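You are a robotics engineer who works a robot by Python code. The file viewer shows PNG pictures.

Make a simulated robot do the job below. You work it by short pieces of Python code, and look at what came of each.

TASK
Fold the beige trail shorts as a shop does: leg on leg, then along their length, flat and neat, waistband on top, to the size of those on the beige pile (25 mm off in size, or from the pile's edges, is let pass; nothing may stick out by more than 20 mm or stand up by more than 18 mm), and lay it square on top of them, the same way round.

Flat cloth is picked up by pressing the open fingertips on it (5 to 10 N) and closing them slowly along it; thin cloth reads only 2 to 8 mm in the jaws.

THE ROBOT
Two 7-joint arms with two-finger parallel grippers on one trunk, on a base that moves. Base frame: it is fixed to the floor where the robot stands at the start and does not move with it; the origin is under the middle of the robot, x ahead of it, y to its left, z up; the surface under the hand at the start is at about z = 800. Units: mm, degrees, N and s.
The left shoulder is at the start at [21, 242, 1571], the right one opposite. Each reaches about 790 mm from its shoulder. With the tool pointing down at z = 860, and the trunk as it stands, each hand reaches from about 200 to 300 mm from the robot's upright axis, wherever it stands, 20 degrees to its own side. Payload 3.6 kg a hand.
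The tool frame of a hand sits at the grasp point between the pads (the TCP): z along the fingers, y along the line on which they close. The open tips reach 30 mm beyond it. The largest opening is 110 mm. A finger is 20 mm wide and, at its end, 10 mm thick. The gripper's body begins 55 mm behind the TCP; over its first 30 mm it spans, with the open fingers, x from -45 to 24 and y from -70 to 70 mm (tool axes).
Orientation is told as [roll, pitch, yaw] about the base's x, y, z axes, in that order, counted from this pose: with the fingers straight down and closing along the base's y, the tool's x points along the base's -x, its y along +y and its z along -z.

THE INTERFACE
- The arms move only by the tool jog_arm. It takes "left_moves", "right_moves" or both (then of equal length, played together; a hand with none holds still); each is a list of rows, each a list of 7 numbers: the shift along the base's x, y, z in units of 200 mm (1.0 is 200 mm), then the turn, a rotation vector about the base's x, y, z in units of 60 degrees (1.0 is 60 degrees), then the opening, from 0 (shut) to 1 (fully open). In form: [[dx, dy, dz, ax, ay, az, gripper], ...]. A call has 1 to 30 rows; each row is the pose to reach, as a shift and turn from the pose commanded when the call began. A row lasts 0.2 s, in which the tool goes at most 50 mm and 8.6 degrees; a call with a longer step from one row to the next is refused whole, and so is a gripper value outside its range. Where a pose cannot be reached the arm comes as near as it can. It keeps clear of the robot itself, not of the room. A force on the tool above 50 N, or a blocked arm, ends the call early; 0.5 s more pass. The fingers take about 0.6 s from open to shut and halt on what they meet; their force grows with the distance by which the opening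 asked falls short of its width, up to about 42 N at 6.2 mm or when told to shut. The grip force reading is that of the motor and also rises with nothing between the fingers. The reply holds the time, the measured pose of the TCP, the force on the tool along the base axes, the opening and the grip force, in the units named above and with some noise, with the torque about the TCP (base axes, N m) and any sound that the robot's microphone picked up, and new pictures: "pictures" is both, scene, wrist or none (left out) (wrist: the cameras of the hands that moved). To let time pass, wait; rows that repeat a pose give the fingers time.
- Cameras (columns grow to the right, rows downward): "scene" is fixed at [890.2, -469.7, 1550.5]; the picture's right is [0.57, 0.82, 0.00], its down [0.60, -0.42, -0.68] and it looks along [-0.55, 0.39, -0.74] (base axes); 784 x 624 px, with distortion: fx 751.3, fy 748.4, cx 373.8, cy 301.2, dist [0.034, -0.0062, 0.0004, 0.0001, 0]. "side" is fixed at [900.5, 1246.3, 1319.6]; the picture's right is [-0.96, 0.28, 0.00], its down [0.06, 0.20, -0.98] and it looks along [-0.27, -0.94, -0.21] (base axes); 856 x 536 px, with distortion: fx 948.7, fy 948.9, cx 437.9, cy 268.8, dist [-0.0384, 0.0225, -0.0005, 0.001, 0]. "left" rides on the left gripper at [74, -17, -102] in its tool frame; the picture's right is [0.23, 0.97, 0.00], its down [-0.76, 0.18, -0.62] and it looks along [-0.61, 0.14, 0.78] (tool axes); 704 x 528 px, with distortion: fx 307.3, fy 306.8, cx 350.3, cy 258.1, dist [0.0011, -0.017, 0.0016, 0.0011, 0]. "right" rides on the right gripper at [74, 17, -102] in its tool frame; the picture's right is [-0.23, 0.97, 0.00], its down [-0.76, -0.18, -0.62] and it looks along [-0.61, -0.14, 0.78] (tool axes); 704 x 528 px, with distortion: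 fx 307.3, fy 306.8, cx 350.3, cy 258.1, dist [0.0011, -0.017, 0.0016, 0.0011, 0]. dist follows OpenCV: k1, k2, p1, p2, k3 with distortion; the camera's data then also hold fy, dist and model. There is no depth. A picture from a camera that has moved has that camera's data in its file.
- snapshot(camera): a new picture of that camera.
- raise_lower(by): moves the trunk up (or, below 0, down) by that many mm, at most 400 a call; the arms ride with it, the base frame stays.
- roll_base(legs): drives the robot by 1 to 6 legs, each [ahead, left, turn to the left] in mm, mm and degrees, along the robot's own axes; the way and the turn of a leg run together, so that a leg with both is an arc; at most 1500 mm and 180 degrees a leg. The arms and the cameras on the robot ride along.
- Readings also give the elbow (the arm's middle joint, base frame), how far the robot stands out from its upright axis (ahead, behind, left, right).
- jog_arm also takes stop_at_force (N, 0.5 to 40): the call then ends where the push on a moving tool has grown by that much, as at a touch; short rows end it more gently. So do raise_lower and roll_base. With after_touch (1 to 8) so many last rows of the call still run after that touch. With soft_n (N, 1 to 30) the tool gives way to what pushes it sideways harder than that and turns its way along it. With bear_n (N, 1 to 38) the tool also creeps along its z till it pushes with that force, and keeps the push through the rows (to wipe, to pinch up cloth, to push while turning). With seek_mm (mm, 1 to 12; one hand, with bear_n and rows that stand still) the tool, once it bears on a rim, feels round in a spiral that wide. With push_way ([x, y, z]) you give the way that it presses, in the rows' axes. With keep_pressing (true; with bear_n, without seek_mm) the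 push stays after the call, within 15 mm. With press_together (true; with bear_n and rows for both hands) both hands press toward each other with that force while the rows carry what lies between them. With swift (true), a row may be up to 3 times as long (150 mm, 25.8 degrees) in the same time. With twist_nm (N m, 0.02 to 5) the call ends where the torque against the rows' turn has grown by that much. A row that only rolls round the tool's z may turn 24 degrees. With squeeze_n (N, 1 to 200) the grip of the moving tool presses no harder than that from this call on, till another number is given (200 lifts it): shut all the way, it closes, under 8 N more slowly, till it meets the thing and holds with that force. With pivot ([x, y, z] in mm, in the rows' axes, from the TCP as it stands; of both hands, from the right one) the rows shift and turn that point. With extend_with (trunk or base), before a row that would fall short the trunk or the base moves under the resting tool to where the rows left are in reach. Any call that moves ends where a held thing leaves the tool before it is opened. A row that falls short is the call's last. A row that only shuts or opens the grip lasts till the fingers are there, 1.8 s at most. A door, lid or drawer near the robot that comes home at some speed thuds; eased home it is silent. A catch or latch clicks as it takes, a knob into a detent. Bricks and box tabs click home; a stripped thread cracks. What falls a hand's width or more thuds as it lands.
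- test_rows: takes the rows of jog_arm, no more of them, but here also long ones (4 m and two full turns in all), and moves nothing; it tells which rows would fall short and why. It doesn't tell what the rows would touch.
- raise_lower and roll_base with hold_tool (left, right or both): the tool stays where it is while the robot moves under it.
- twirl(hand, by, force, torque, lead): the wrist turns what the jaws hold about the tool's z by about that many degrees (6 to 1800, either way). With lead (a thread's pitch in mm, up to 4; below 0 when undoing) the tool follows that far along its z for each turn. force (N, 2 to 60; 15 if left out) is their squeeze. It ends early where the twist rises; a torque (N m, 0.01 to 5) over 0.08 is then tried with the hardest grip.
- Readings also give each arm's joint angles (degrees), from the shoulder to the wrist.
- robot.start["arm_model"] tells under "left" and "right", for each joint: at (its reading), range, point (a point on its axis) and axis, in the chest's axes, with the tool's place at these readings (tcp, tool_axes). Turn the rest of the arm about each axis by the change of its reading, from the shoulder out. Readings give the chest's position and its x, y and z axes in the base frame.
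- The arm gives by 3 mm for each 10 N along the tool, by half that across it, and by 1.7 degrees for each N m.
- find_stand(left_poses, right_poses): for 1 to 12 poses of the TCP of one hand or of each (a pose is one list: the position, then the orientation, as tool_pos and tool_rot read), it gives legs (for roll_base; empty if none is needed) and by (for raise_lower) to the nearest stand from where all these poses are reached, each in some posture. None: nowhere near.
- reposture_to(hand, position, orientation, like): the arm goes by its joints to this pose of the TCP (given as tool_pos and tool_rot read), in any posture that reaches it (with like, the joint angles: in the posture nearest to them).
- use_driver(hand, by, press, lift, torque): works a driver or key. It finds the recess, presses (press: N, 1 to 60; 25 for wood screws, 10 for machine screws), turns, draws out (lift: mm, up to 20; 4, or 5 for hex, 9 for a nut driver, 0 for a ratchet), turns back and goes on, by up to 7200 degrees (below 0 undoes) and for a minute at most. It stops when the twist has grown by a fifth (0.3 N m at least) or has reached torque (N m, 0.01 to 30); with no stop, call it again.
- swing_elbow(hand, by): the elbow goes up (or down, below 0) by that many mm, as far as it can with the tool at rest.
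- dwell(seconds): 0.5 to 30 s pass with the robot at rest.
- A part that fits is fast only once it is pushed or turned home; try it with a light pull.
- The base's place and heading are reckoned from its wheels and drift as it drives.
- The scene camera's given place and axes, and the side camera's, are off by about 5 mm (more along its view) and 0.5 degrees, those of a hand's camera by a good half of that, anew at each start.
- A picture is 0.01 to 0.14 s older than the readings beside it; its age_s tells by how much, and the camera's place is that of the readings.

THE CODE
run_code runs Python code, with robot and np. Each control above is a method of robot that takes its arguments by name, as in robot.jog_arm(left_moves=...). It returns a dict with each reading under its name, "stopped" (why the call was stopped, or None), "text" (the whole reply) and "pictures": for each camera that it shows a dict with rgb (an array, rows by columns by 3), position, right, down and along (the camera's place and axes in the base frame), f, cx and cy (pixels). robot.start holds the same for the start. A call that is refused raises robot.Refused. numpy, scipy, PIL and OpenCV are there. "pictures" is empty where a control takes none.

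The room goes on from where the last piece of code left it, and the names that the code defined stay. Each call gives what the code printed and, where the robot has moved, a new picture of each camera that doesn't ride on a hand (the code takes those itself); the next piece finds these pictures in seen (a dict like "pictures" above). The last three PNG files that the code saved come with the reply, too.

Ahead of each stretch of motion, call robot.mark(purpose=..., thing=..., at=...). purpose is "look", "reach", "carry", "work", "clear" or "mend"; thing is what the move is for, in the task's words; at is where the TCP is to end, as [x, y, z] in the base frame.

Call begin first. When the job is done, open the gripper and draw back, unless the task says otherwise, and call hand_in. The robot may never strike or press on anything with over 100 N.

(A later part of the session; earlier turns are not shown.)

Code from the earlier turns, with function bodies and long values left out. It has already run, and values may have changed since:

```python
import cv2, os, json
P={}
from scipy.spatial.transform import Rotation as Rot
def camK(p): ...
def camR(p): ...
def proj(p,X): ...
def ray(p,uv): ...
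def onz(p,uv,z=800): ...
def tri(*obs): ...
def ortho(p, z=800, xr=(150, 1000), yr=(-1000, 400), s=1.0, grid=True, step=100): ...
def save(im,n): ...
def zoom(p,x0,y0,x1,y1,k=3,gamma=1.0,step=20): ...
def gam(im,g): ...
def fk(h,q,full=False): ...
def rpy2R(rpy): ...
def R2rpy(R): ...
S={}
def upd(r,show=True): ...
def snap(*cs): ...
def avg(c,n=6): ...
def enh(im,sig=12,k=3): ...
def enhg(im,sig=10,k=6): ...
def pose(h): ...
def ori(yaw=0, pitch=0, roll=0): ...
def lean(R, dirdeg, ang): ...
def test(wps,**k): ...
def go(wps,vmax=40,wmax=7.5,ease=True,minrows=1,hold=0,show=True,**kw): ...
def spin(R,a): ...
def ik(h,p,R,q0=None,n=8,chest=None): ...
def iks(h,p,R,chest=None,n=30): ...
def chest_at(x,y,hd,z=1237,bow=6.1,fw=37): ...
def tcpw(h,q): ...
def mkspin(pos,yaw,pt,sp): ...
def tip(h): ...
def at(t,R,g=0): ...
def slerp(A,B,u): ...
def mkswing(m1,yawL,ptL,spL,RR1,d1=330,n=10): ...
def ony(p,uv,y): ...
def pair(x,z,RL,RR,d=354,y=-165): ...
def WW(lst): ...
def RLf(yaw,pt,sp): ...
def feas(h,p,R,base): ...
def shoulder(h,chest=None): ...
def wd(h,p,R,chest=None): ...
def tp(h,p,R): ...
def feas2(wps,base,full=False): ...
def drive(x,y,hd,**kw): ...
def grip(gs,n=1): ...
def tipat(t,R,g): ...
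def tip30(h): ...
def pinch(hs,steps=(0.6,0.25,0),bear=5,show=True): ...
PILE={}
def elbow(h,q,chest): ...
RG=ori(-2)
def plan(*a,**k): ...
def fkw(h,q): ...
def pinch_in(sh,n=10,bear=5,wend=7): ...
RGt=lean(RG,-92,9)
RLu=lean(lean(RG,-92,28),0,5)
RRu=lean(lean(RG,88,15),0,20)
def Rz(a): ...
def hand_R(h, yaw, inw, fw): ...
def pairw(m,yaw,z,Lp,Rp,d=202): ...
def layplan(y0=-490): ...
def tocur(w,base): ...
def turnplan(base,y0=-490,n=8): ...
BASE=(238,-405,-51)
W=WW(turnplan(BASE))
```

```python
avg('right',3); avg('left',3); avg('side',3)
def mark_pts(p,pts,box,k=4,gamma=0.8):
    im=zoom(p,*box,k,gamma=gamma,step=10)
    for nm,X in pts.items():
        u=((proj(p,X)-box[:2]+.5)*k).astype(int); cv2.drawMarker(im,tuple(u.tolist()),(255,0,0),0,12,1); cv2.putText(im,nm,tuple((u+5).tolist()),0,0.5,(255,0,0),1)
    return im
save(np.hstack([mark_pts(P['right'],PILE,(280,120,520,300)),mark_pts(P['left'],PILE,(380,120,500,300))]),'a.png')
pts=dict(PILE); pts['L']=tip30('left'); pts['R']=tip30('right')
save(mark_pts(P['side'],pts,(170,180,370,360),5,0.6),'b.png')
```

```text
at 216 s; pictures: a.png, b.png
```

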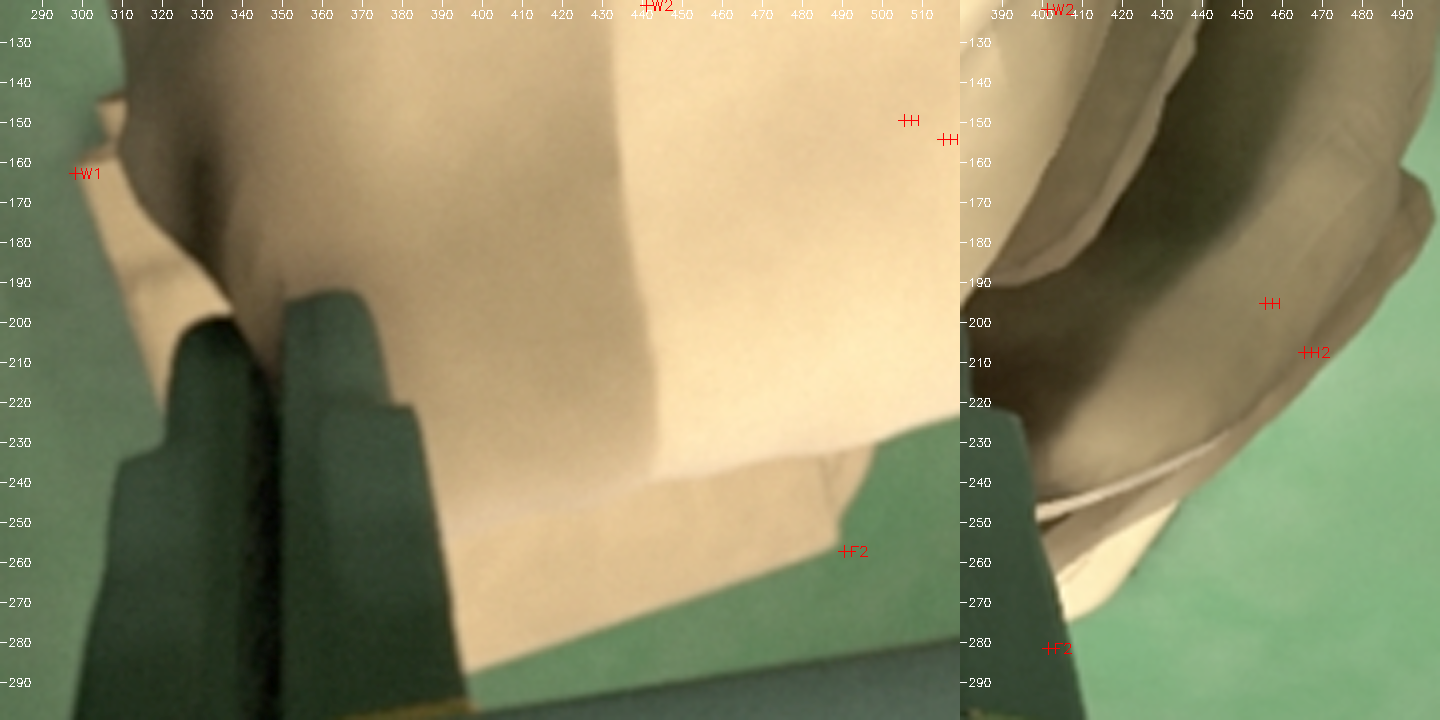

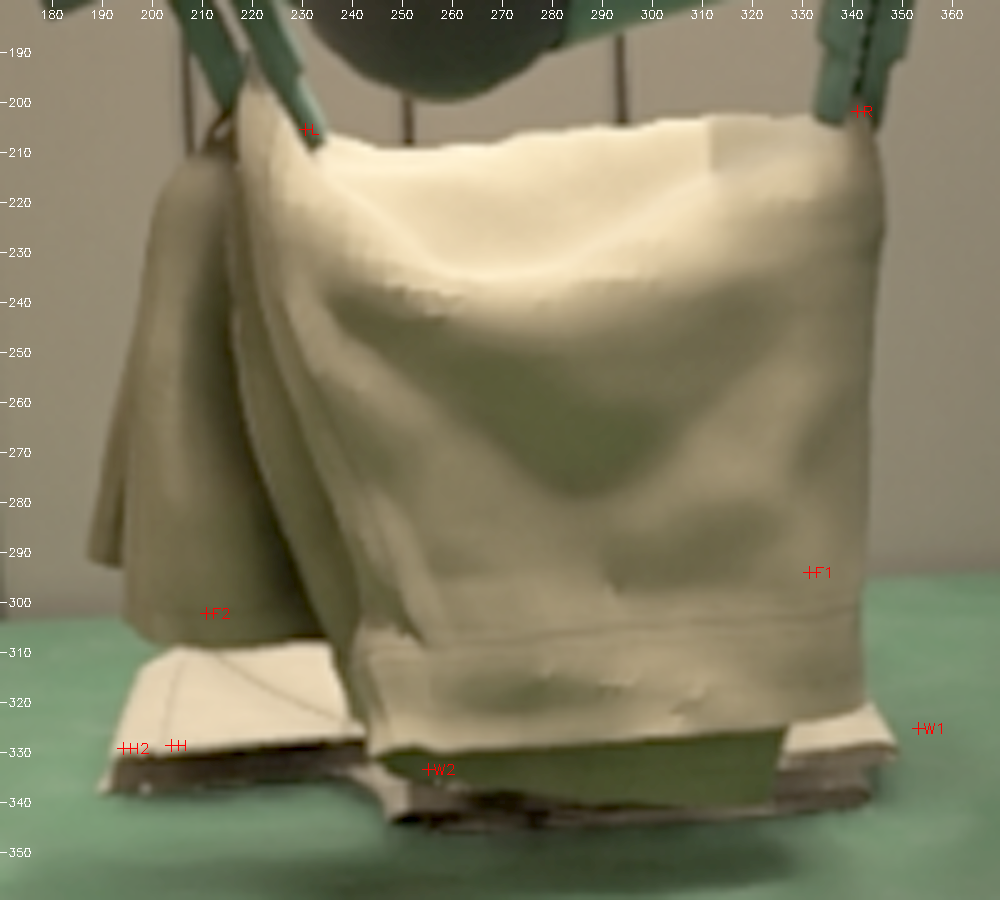

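```python
robot.mark(purpose='carry',thing='beige trail shorts',at=[776,-790,878])
st1=[pairw((683,-508),-92,1056,(21,10),(12,0)),pairw((681,-545),-92,1027,(20,11),(12,1)),pairw((679,-605),-92,992,(17,13),(12,3)),pairw((677,-660),-92,952,(14,16),(12,5))]
st2=[pairw((676,-720),-92,908,(10,19),(12,7)),pairw((675,-765),-92,872,(7,21),(12,8)),pairw((675,-797),-92,850,(5,22),(12,8))]
if 'every row' in test(WW(st1+st2),vmax=20)['text']:
    r=go(WW(st1),vmax=18)
    print(S['right_elbow'],S['left_elbow'])
    snap('left','right'); avg('side',3)
    save(np.hstack([P['left']['rgb'],P['right']['rgb']]),'a.png')
    save(zoom(P['side'],170,220,380,370,6,gamma=0.6,step=10),'b.png')
```

```text
22 rows: every row is in reach
stopped None t 218.8
left [784.4, -656.6, 979.8] [-14.1, -16.1, -92.1] F [0.0, 0.1, -0.6] w 4.5 g 41.6 q [51.7, 36.2, -29.5, 84.6, 112.3, -124.7, 27.3]
right [569.8, -654.5, 981.4] [12.0, -5.1, -91.7] F [0.3, 0.0, -0.5] w 2.4 g 41.5 q [111.3, -7.6, -117.0, 95.5, 107.7, -66.4, 161.4]
base [239.0, -405.3, -51.3] chest [265.8, -436.4, 1236.7]
[327.9, -794.1, 1302.2] [728.0, -350.9, 1071.1]
at 219 s; pictures: scene, side, a.png, b.png
```

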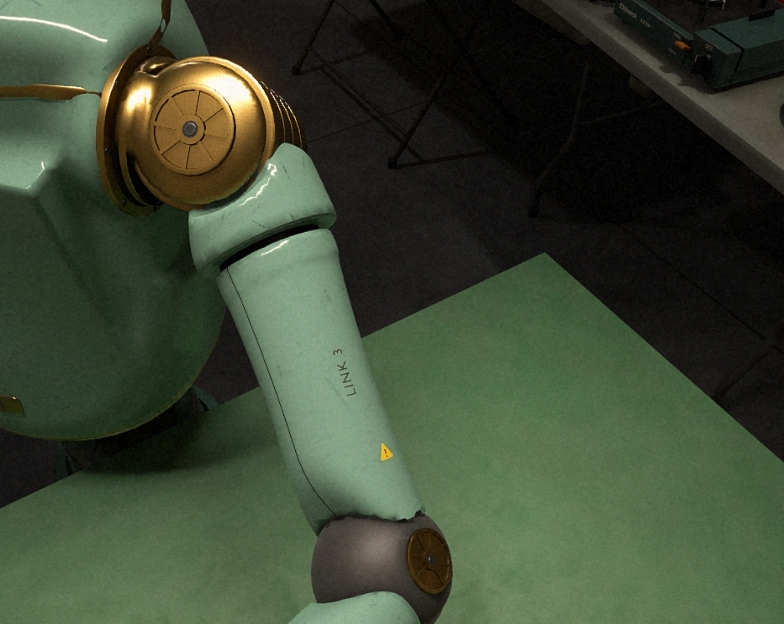

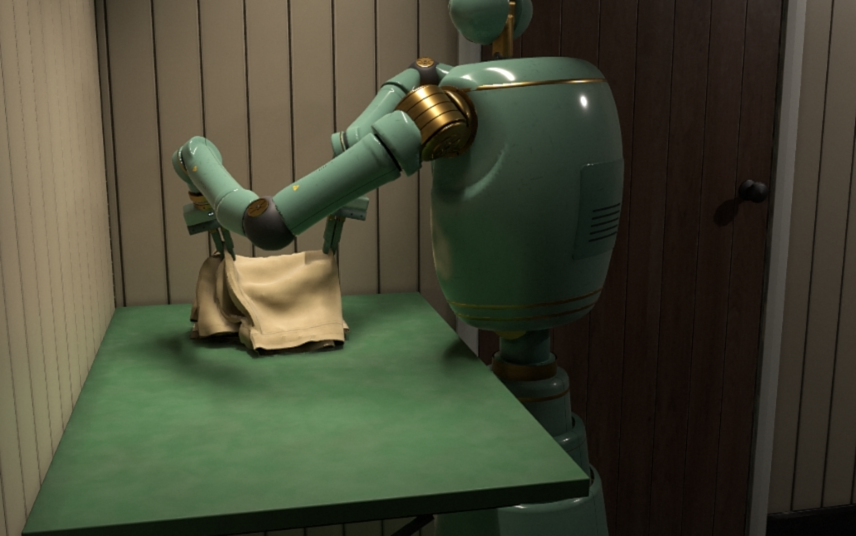

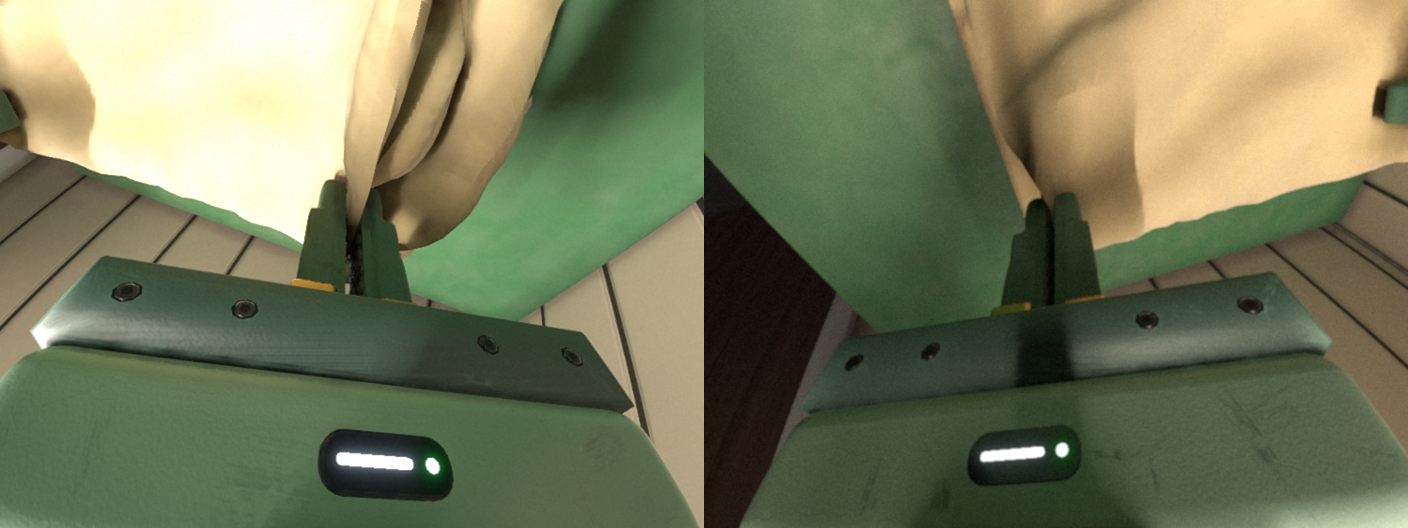

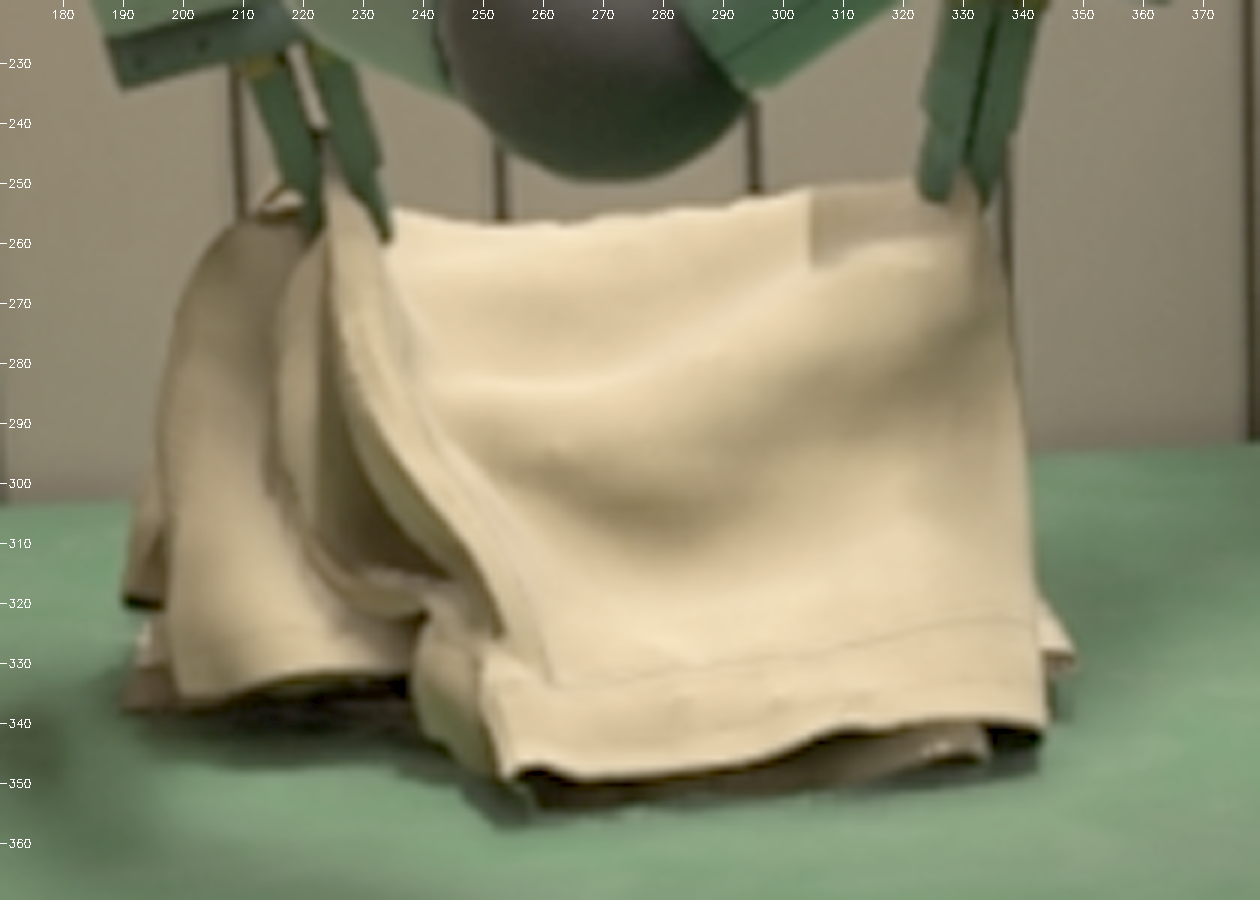

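```python
st2=[pairw((671,-715),-92,915,(10,19),(12,7),205),pairw((668,-760),-92,882,(7,21),(12,8),207)]
if 'every row' in test(WW(st2),vmax=20)['text']:
    r=go(WW(st2),vmax=18)
    print(S['right_elbow'],S['left_elbow'])
    snap('left','right'); avg('side',3)
    save(np.hstack([P['left']['rgb'],P['right']['rgb']]),'a.png')
    save(zoom(P['side'],170,230,380,370,6,gamma=0.6,step=10),'b.png')
```

```text
7 rows: every row is in reach
stopped None t 221.6
left [775.4, -752.7, 910.2] [-6.7, -20.8, -92.1] F [0.3, 0.8, -0.3] w 4.5 g 42.0 q [52.1, 19.3, -29.0, 67.7, 81.5, -104.8, 10.0]
right [558.1, -752.0, 911.1] [12.1, -8.0, -92.1] F [0.8, 0.5, -0.1] w 2.4 g 42.7 q [102.2, 0.8, -123.9, 89.6, 97.0, -61.2, 151.2]
base [239.0, -405.3, -51.3] chest [265.8, -436.1, 1236.4]
[301.0, -834.0, 1252.0] [682.0, -425.1, 1045.0]
at 222 s; pictures: scene, side, a.png, b.png
```

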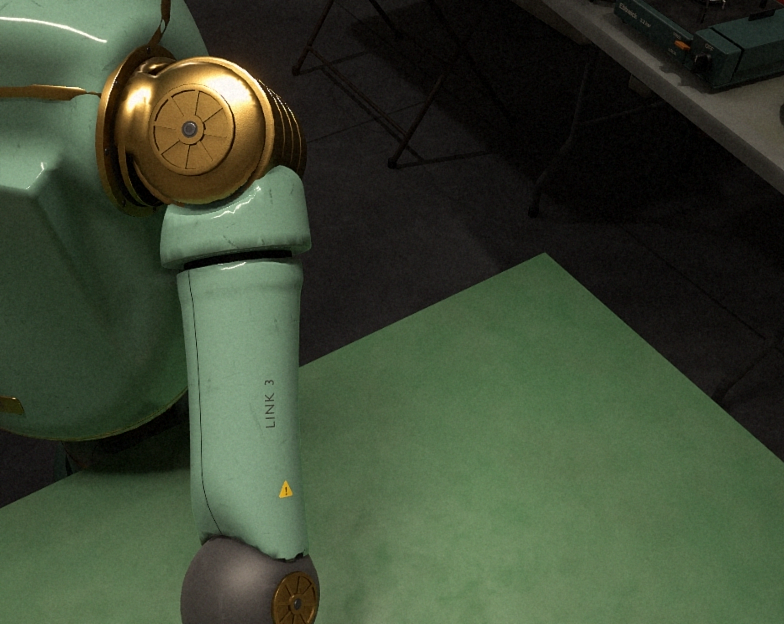

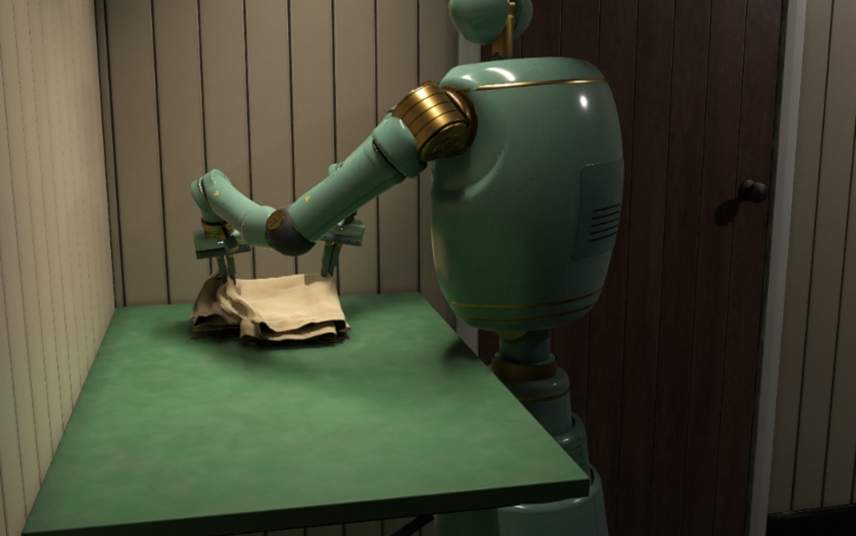

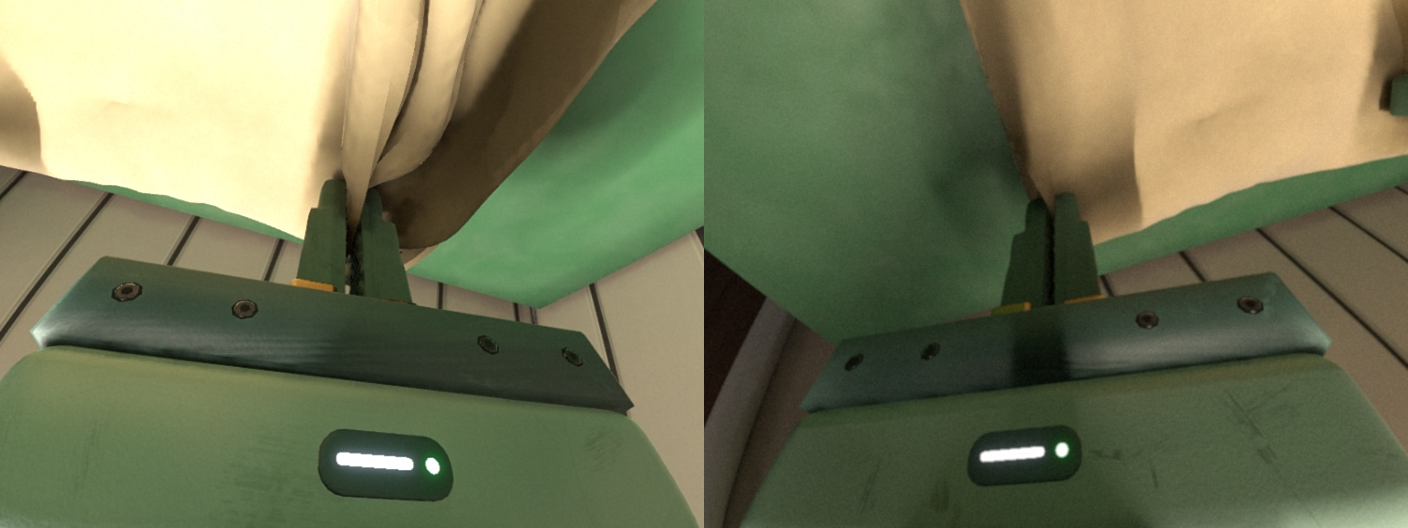

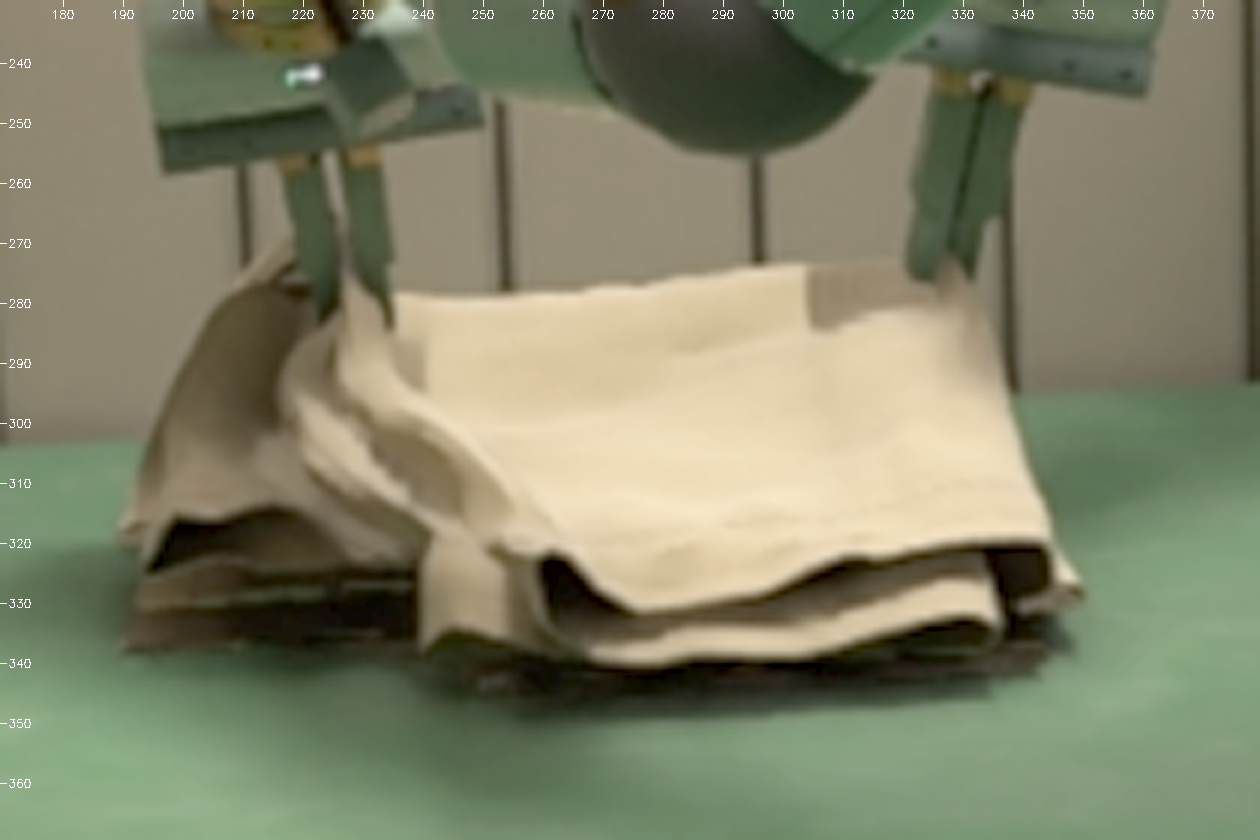

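```python
import inspect
snap('side','left','right')
print({k:(v if k not in('text','pictures') else '') for k,v in S.items()})
save(zoom(P['side'],150,240,420,400,4,0.8,20),'a.png')
save(P['left']['rgb'],'b.png');save(P['right']['rgb'],'c.png')
```

```text
{'stopped': None, 'text': '', 'time': 221.6, 'left_tool_pos': [775.4, -752.7, 910.2], 'left_tool_rot': [-6.7, -20.8, -92.1], 'left_wrist_force': [0.3, 0.8, -0.3], 'left_torque': [0.04, 0.11, -0.04], 'left_width': 4.5, 'left_grip_force': 42.0, 'left_joint angles': [52.1, 19.3, -29.0, 67.7, 81.5, -104.8, 10.0], 'left_elbow': [682.0, -425.1, 1045.0], 'right_tool_pos': [558.1, -752.0, 911.1], 'right_tool_rot': [12.1, -8.0, -92.1], 'right_wrist_force': [0.8, 0.5, -0.1], 'right_torque': [0.08, 0.05, 0.07], 'right_width': 2.4, 'right_grip_force': 42.7, 'right_joint angles': [102.2, 0.8, -123.9, 89.6, 97.0, -61.2, 151.2], 'right_elbow': [301.0, -834.0, 1252.0], 'trunk travel left (down, up)': [-350.0, 413.0], 'robot x, y, heading': [239.0, -405.3, -51.3], 'stands out': [650.0, 320.0, 400.0, 310.0], 'chest position': [265.8, -436.1, 1236.4], 'chest axes': [[0.6228, -0.7751, -0.107], [0.7795, 0.6264, -0.0002], [0.0672, -0.0833, 0.9943]], "left joints allow a turn about the tool's z of": [180.0, -200.0], "right joints allow a turn about the tool's z of": [20.0, -320.0], 'stopped in row 6 (left hand)': "the force on the tool changed by as much as was asked; the commanded pose now lies on the row's line, as far along as the tool got", 'left_mean force': [0.96, 0.03, -1.01], 'right_mean force': [0.22, -0.2, -0.25], 'stopped in row 5 (left hand)': "the force on the tool changed by as much as was asked; the commanded pose now lies on the row's line, as far along as the tool got", 'left hand out of reach, approached as far as the arm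 can': 'row 6 (row 6: joint 7 at its end (1 is at the shoulder); short by 7.0 mm and 3.0 degrees)', 'stopped in row 4 (left hand)': "the force on the tool changed by as much as was asked; the commanded pose now lies on the row's line, as far along as the tool got"}
at 222 s; pictures: a.png, b.png, c.png
```

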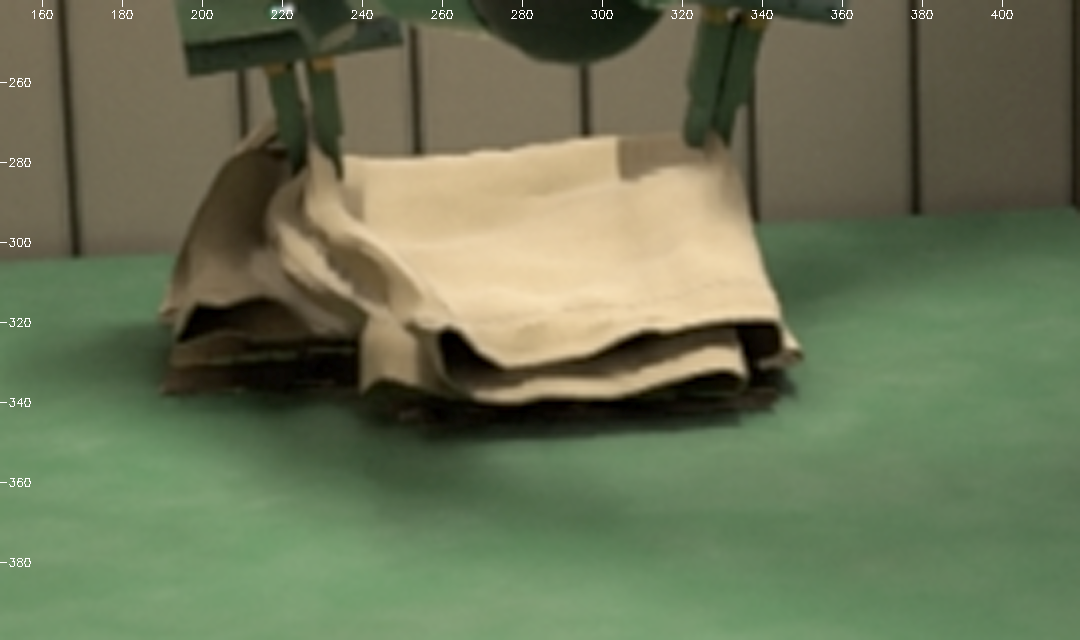

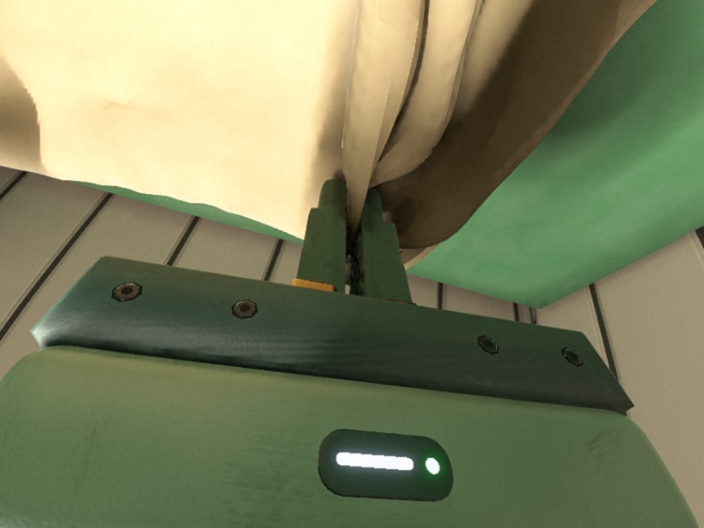

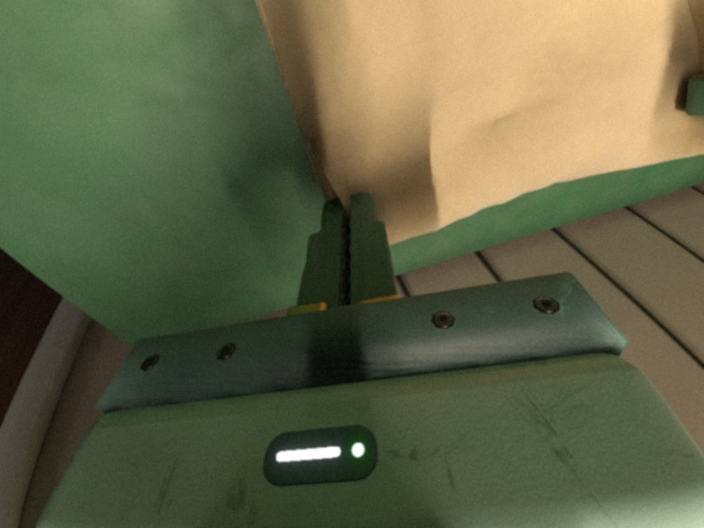

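```python
W=WW([pairw((669,-780),-92,866,(6,21.5),(12,8),207),pairw((670,-795),-92,850,(5,22),(12,8),207)])
test(W,vmax=15)
print(PILE)
```

```text
4 rows: every row is in reach
{'W1': array([ 556.7, -540.9,  821. ]), 'W2': array([ 747.9, -552. ,  816.3]), 'F1': array([ 554.5, -800.8,  824.2]), 'F2': array([ 818.2, -815.6,  820. ]), 'H': array([ 842. , -623.3,  813.7]), 'H2': array([ 860.5, -638. ,  810. ])}
at 222 s; pictures: scene, side
```

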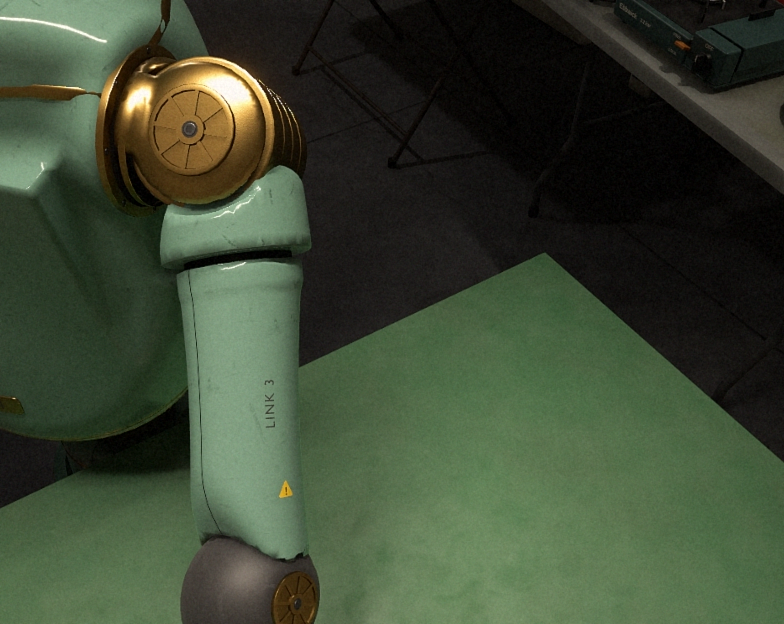

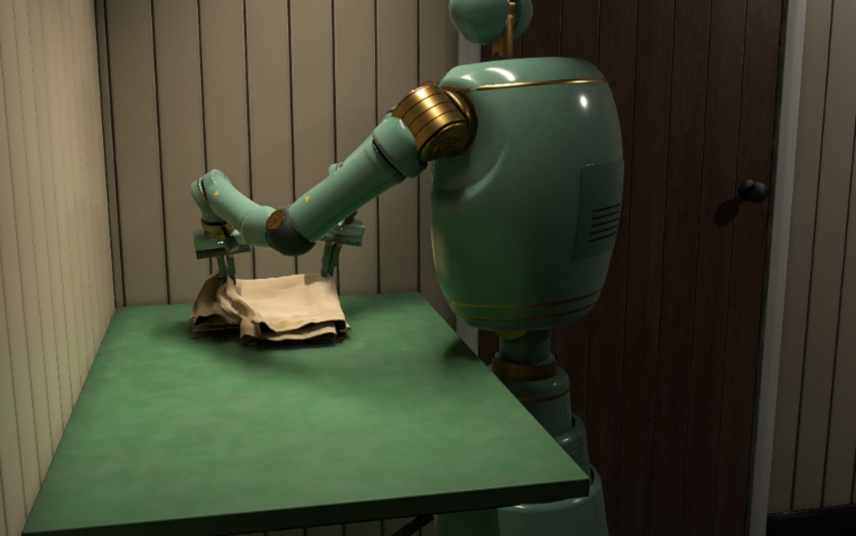

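```python
Lw,Rw=pairw((669,-782),-92,864,(6,21.5),(12,8),207)
e,q=ik('right',Rw[0],Rw[1]); ch=(np.array(S['chest position']),np.array(S['chest axes']).T); print(e,q,elbow('right',q,ch))
robot.mark(purpose='carry',thing='beige trail shorts',at=Lw[0].tolist())
go(WW([(Lw,Rw)]),vmax=12)
print(S['right_elbow'])
avg('side');snap('left','right')
save(mark_pts(P['side'],PILE,(170,250,380,370),5),'a.png')
save(P['left']['rgb'],'b.png');save(P['right']['rgb'],'c.png')
```

```text
0.0 [  99.    2. -125.   85.   96.  -60.  146.] [ 296. -839. 1234.]
stopped None t 222.8
left [776.5, -775.0, 891.7] [-6.1, -21.7, -91.9] F [0.6, 0.8, 0.0] w 4.5 g 42.0 q [54.0, 15.6, -29.7, 59.4, 76.5, -97.7, 4.0]
right [559.6, -774.1, 893.0] [12.1, -8.0, -92.1] F [0.7, 0.3, 0.1] w 2.4 g 41.9 q [99.2, 2.0, -124.4, 85.5, 96.0, -59.7, 146.5]
base [239.0, -405.3, -51.3] chest [265.8, -436.2, 1236.4]
[296.2, -839.0, 1235.0]
at 223 s; pictures: scene, side, a.png, b.png, c.png
```

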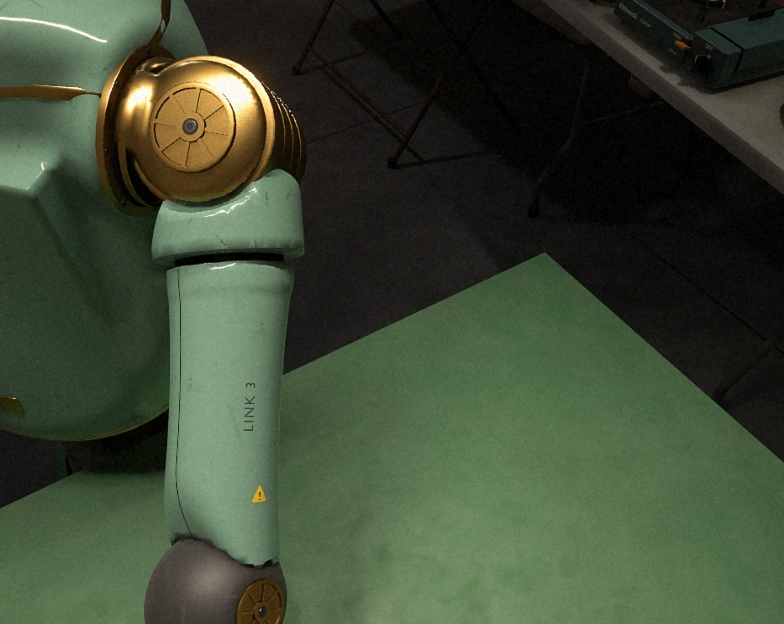

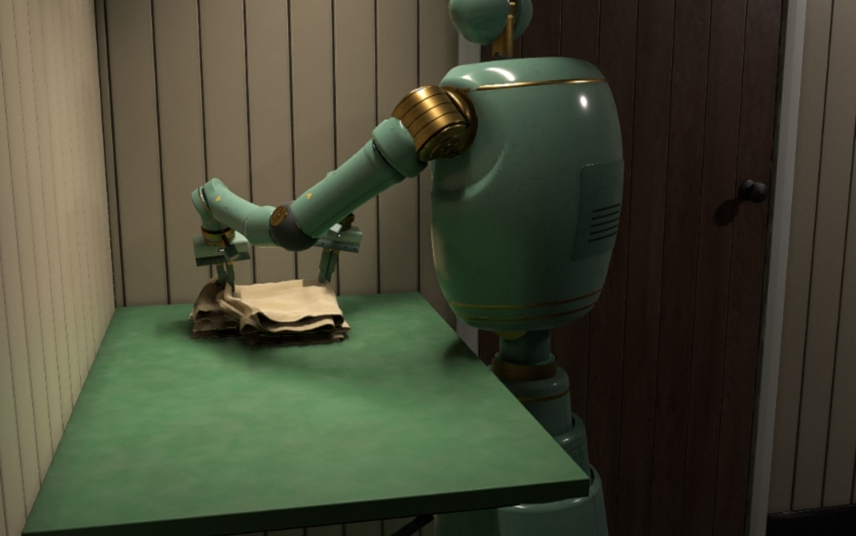

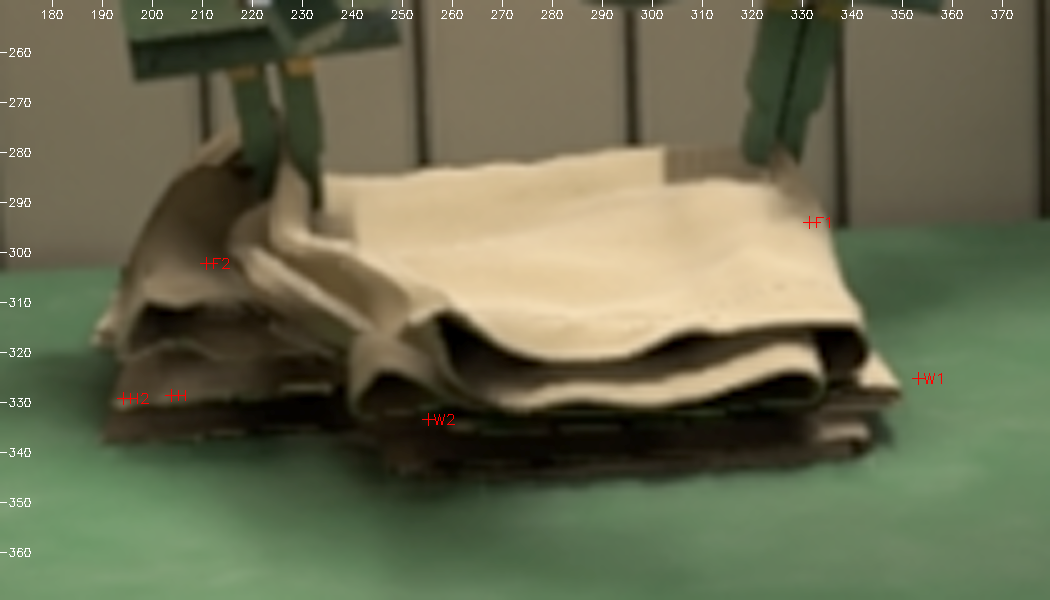

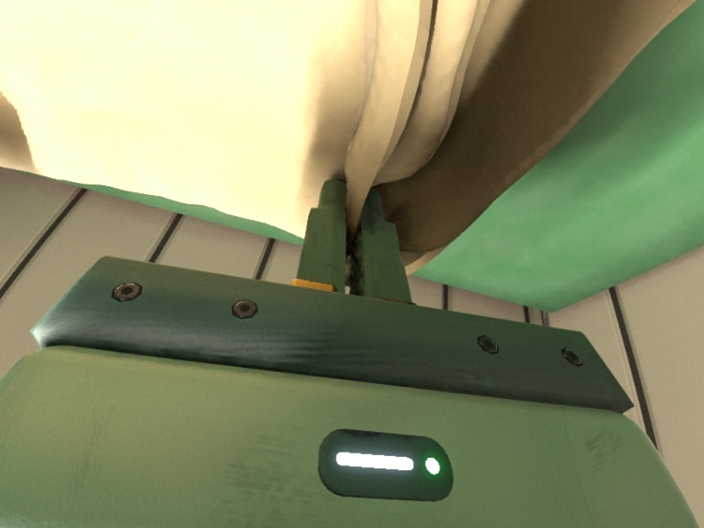

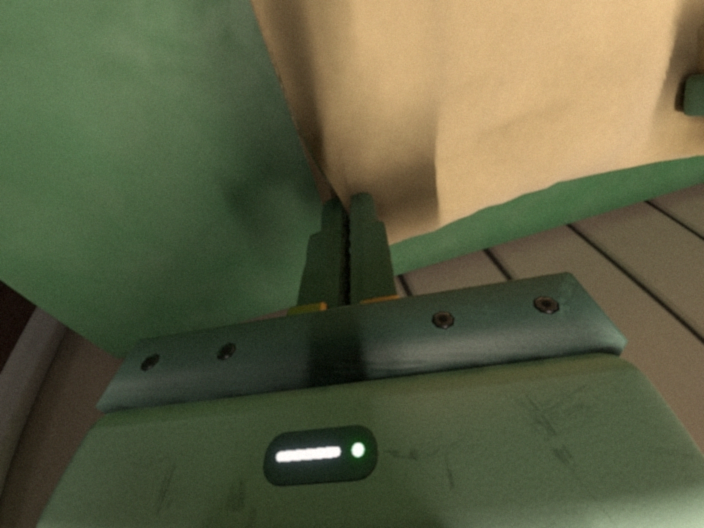

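```python
L,R_=P['left'],P['right']
for z in (845,860,870):
    print(z,'R',[onz(R_,uv,z).round().tolist() for uv in[(392,243),(438,227),(470,210),(560,180),(640,163),(700,157),(252,2),(290,100)]])
    print(z,'L',[onz(L,uv,z).round().tolist() for uv in[(303,238),(240,220),(190,205),(120,192),(50,177),(2,165),(420,262),(460,235),(560,150),(690,5)]])
print(tip30('left'),tip30('right'))
a=ortho(L,855,(500,900),(-900,-600),1.8,step=50);b=ortho(R_,855,(500,900),(-900,-600),1.8,step=50)
save(np.hstack([a,b]),'a.png')
for uv in[(240,286),(300,279),(325,279),(215,277)]:
    print(uv,[ony(P['side'],uv,y).round().tolist() for y in(-790,-810,-830)])
```

```text
845 R [[[586.0, -827.0, 845.0]], [[617.0, -827.0, 845.0]], [[639.0, -822.0, 845.0]], [[700.0, -823.0, 845.0]], [[760.0, -832.0, 845.0]], [[817.0, -846.0, 845.0]], [[554.0, -693.0, 845.0]], [[555.0, -727.0, 845.0]]]
845 L [[[745.0, -847.0, 845.0]], [[701.0, -843.0, 845.0]], [[668.0, -839.0, 845.0]], [[618.0, -842.0, 845.0]], [[568.0, -844.0, 845.0]], [[532.0, -842.0, 845.0]], [[827.0, -842.0, 845.0]], [[838.0, -805.0, 845.0]], [[849.0, -739.0, 845.0]], [[850.0, -685.0, 845.0]]]
860 R [[[583.0, -812.0, 860.0]], [[611.0, -812.0, 860.0]], [[630.0, -807.0, 860.0]], [[685.0, -808.0, 860.0]], [[739.0, -816.0, 860.0]], [[789.0, -829.0, 860.0]], [[554.0, -693.0, 860.0]], [[555.0, -723.0, 860.0]]]
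860 L [[[748.0, -823.0, 860.0]], [[711.0, -819.0, 860.0]], [[682.0, -816.0, 860.0]], [[639.0, -819.0, 860.0]], [[595.0, -820.0, 860.0]], [[563.0, -819.0, 860.0]], [[820.0, -819.0, 860.0]], [[829.0, -786.0, 860.0]], [[839.0, -729.0, 860.0]], [[840.0, -683.0, 860.0]]]
870 R [[[581.0, -802.0, 870.0]], [[606.0, -802.0, 870.0]], [[624.0, -798.0, 870.0]], [[674.0, -798.0, 870.0]], [[724.0, -806.0, 870.0]], [[771.0, -817.0, 870.0]], [[555.0, -692.0, 870.0]], [[555.0, -720.0, 870.0]]]
870 L [[[751.0, -807.0, 870.0]], [[717.0, -804.0, 870.0]], [[691.0, -801.0, 870.0]], [[652.0, -804.0, 870.0]], [[613.0, -805.0, 870.0]], [[584.0, -804.0, 870.0]], [[815.0, -804.0, 870.0]], [[824.0, -774.0, 870.0]], [[832.0, -723.0, 870.0]], [[833.0, -681.0, 870.0]]]
[ 772.9 -785.9  864. ] [ 565.7 -778.4  864. ]
(240, 286) [[[756.0, -790.0, 858.0]], [[754.0, -810.0, 854.0]], [[753.0, -830.0, 849.0]]]
(300, 279) [[[625.0, -790.0, 866.0]], [[623.0, -810.0, 861.0]], [[620.0, -830.0, 857.0]]]
(325, 279) [[[570.0, -790.0, 862.0]], [[567.0, -810.0, 858.0]], [[563.0, -830.0, 853.0]]]
(215, 277) [[[808.0, -790.0, 881.0]], [[807.0, -810.0, 877.0]], [[806.0, -830.0, 873.0]]]
at 223 s; pictures: a.png
```

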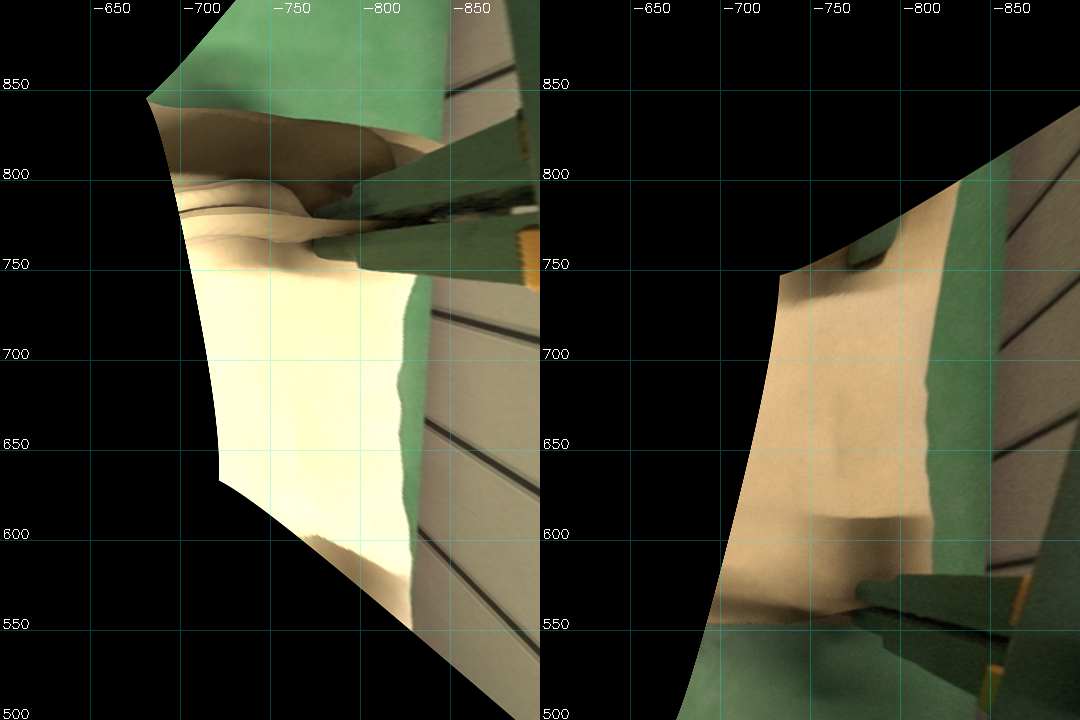

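```python
Lw,Rw=pairw((669,-782),-92,843,(6,21.5),(12,8),209)
test(WW([(Lw,Rw)]),vmax=10)
robot.mark(purpose='carry',thing='beige trail shorts',at=Lw[0].tolist())
go(WW([(Lw,Rw)]),vmax=10,stop_at_force=5)
print(S['right_elbow'])
avg('side');snap('left','right')
save(mark_pts(P['side'],PILE,(170,250,380,370),5),'a.png')
save(P['left']['rgb'],'b.png');save(P['right']['rgb'],'c.png')
```

```text
3 rows: every row is in reach
stopped None t 224.7
left [777.0, -774.2, 871.0] [-6.1, -21.7, -91.9] F [0.7, 0.1, 1.8] w 4.5 g 42.3 q [53.3, 15.0, -29.9, 56.4, 74.6, -93.9, 0.5]
right [558.7, -774.1, 872.3] [12.1, -8.0, -92.1] F [0.6, -0.2, 1.0] w 2.4 g 41.8 q [96.5, 1.4, -125.3, 83.4, 93.6, -58.4, 146.4]
base [239.0, -405.3, -51.3] chest [265.6, -436.2, 1236.4]
[298.0, -835.9, 1220.0]
at 225 s; pictures: scene, side, a.png, b.png, c.png
```

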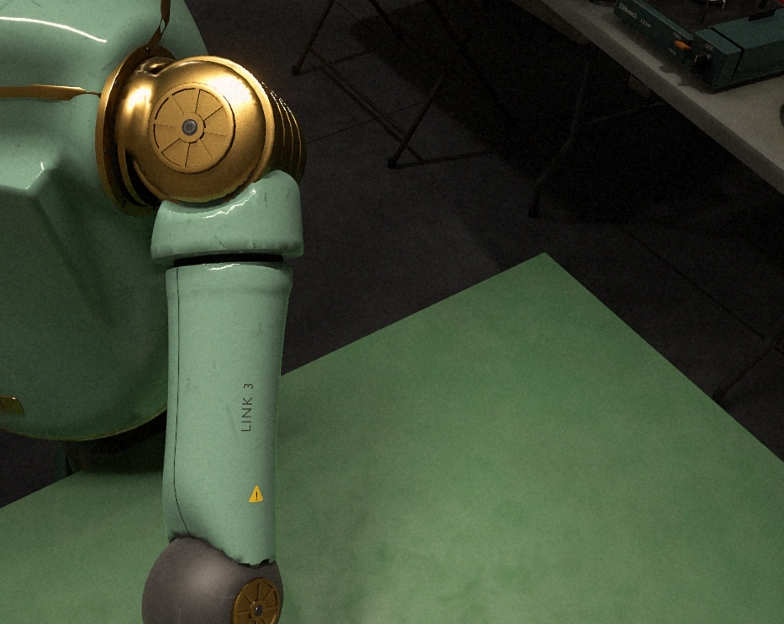

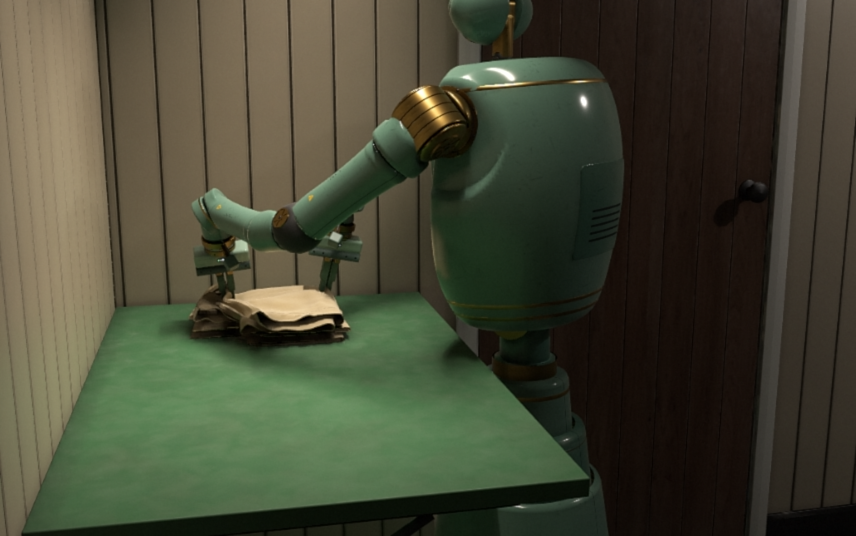

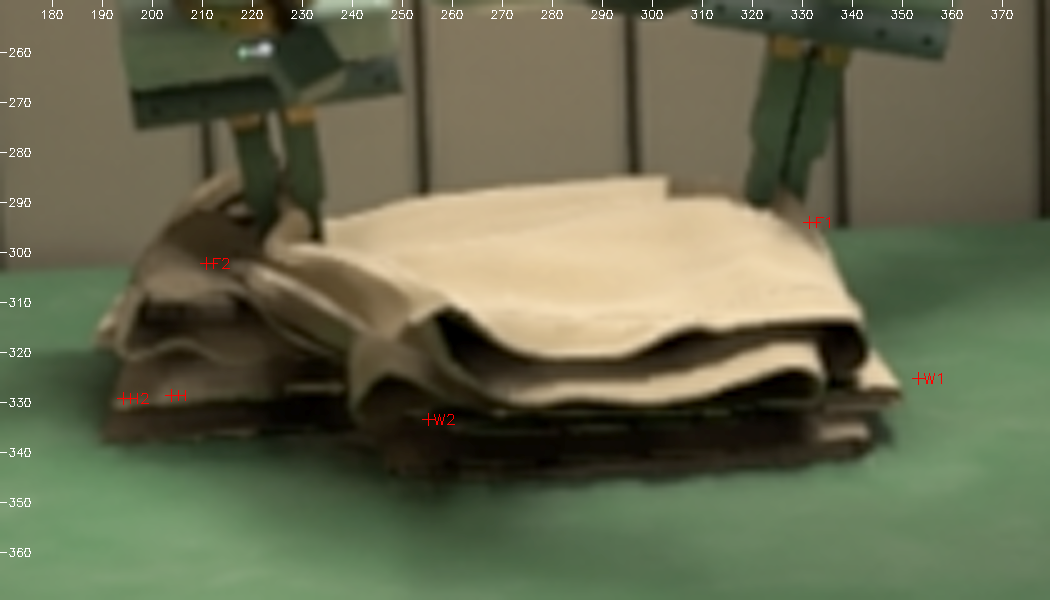

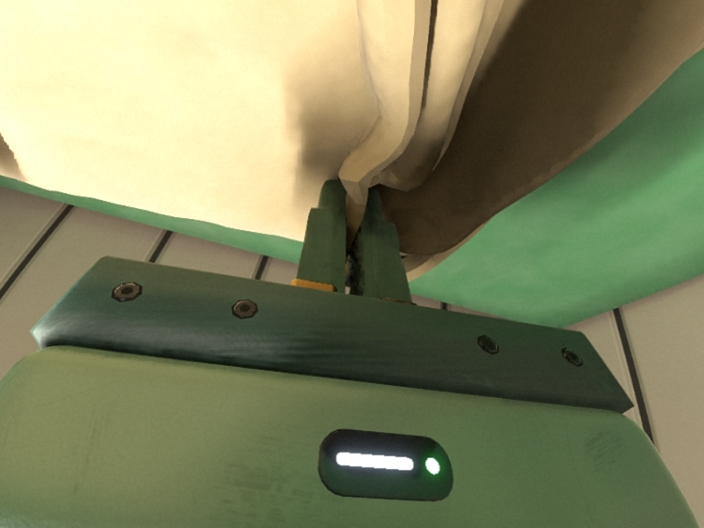

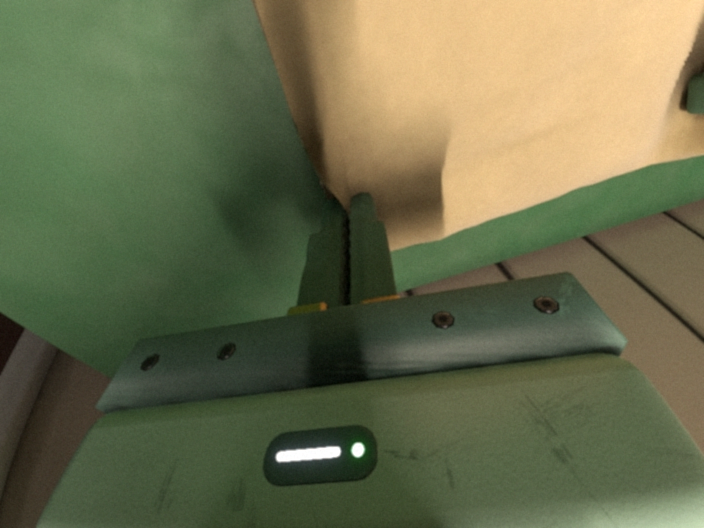

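```python
tl,tr=tip30('left'),tip30('right'); Rl,Rr=pose('left')[1],pose('right')[1]
e=Rz(-92)@np.array([0,1,0.])
Rl2=hand_R('left',-92,6,24); Rr2=hand_R('right',-92,10,8)
W={'left':[tipat(tl+e*6+[0,0,2],Rl,0.17),tipat(tl+e*13+[0,0,4],Rl,0.24),tipat(tl+e*36+[0,0,12],Rl2,0.26),tipat(tl+e*42+[0,25,75],Rl2,0.26)],
   'right':[tipat(tr-e*6+[0,0,2],Rr,0.15),tipat(tr-e*11+[0,0,3],Rr,0.22),tipat(tr-e*25+[0,0,8],Rr2,0.24),tipat(tr-e*30+[0,25,75],Rr2,0.24)]}
r=test(W,vmax=14)
print([wd('left',w[0],w[1]) for w in W['left']])
for w in W['right']:
    ee,q=ik('right',w[0],w[1]); print(ee,q,elbow('right',q,ch))
```

```text
9 rows: every row is in reach
[560, 564, 572, 542]
0.0 [  97.    2. -126.   85.   93.  -58.  147.] [ 295. -839. 1222.]
0.0 [  97.    3. -126.   87.   92.  -58.  148.] [ 291. -842. 1222.]
0.0 [  99.    4. -126.   89.   95.  -60.  149.] [ 287. -846. 1233.]
0.0 [ 109.    4. -123.   98.  102.  -64.  154.] [ 285. -842. 1289.]
at 225 s; pictures: scene, side
```

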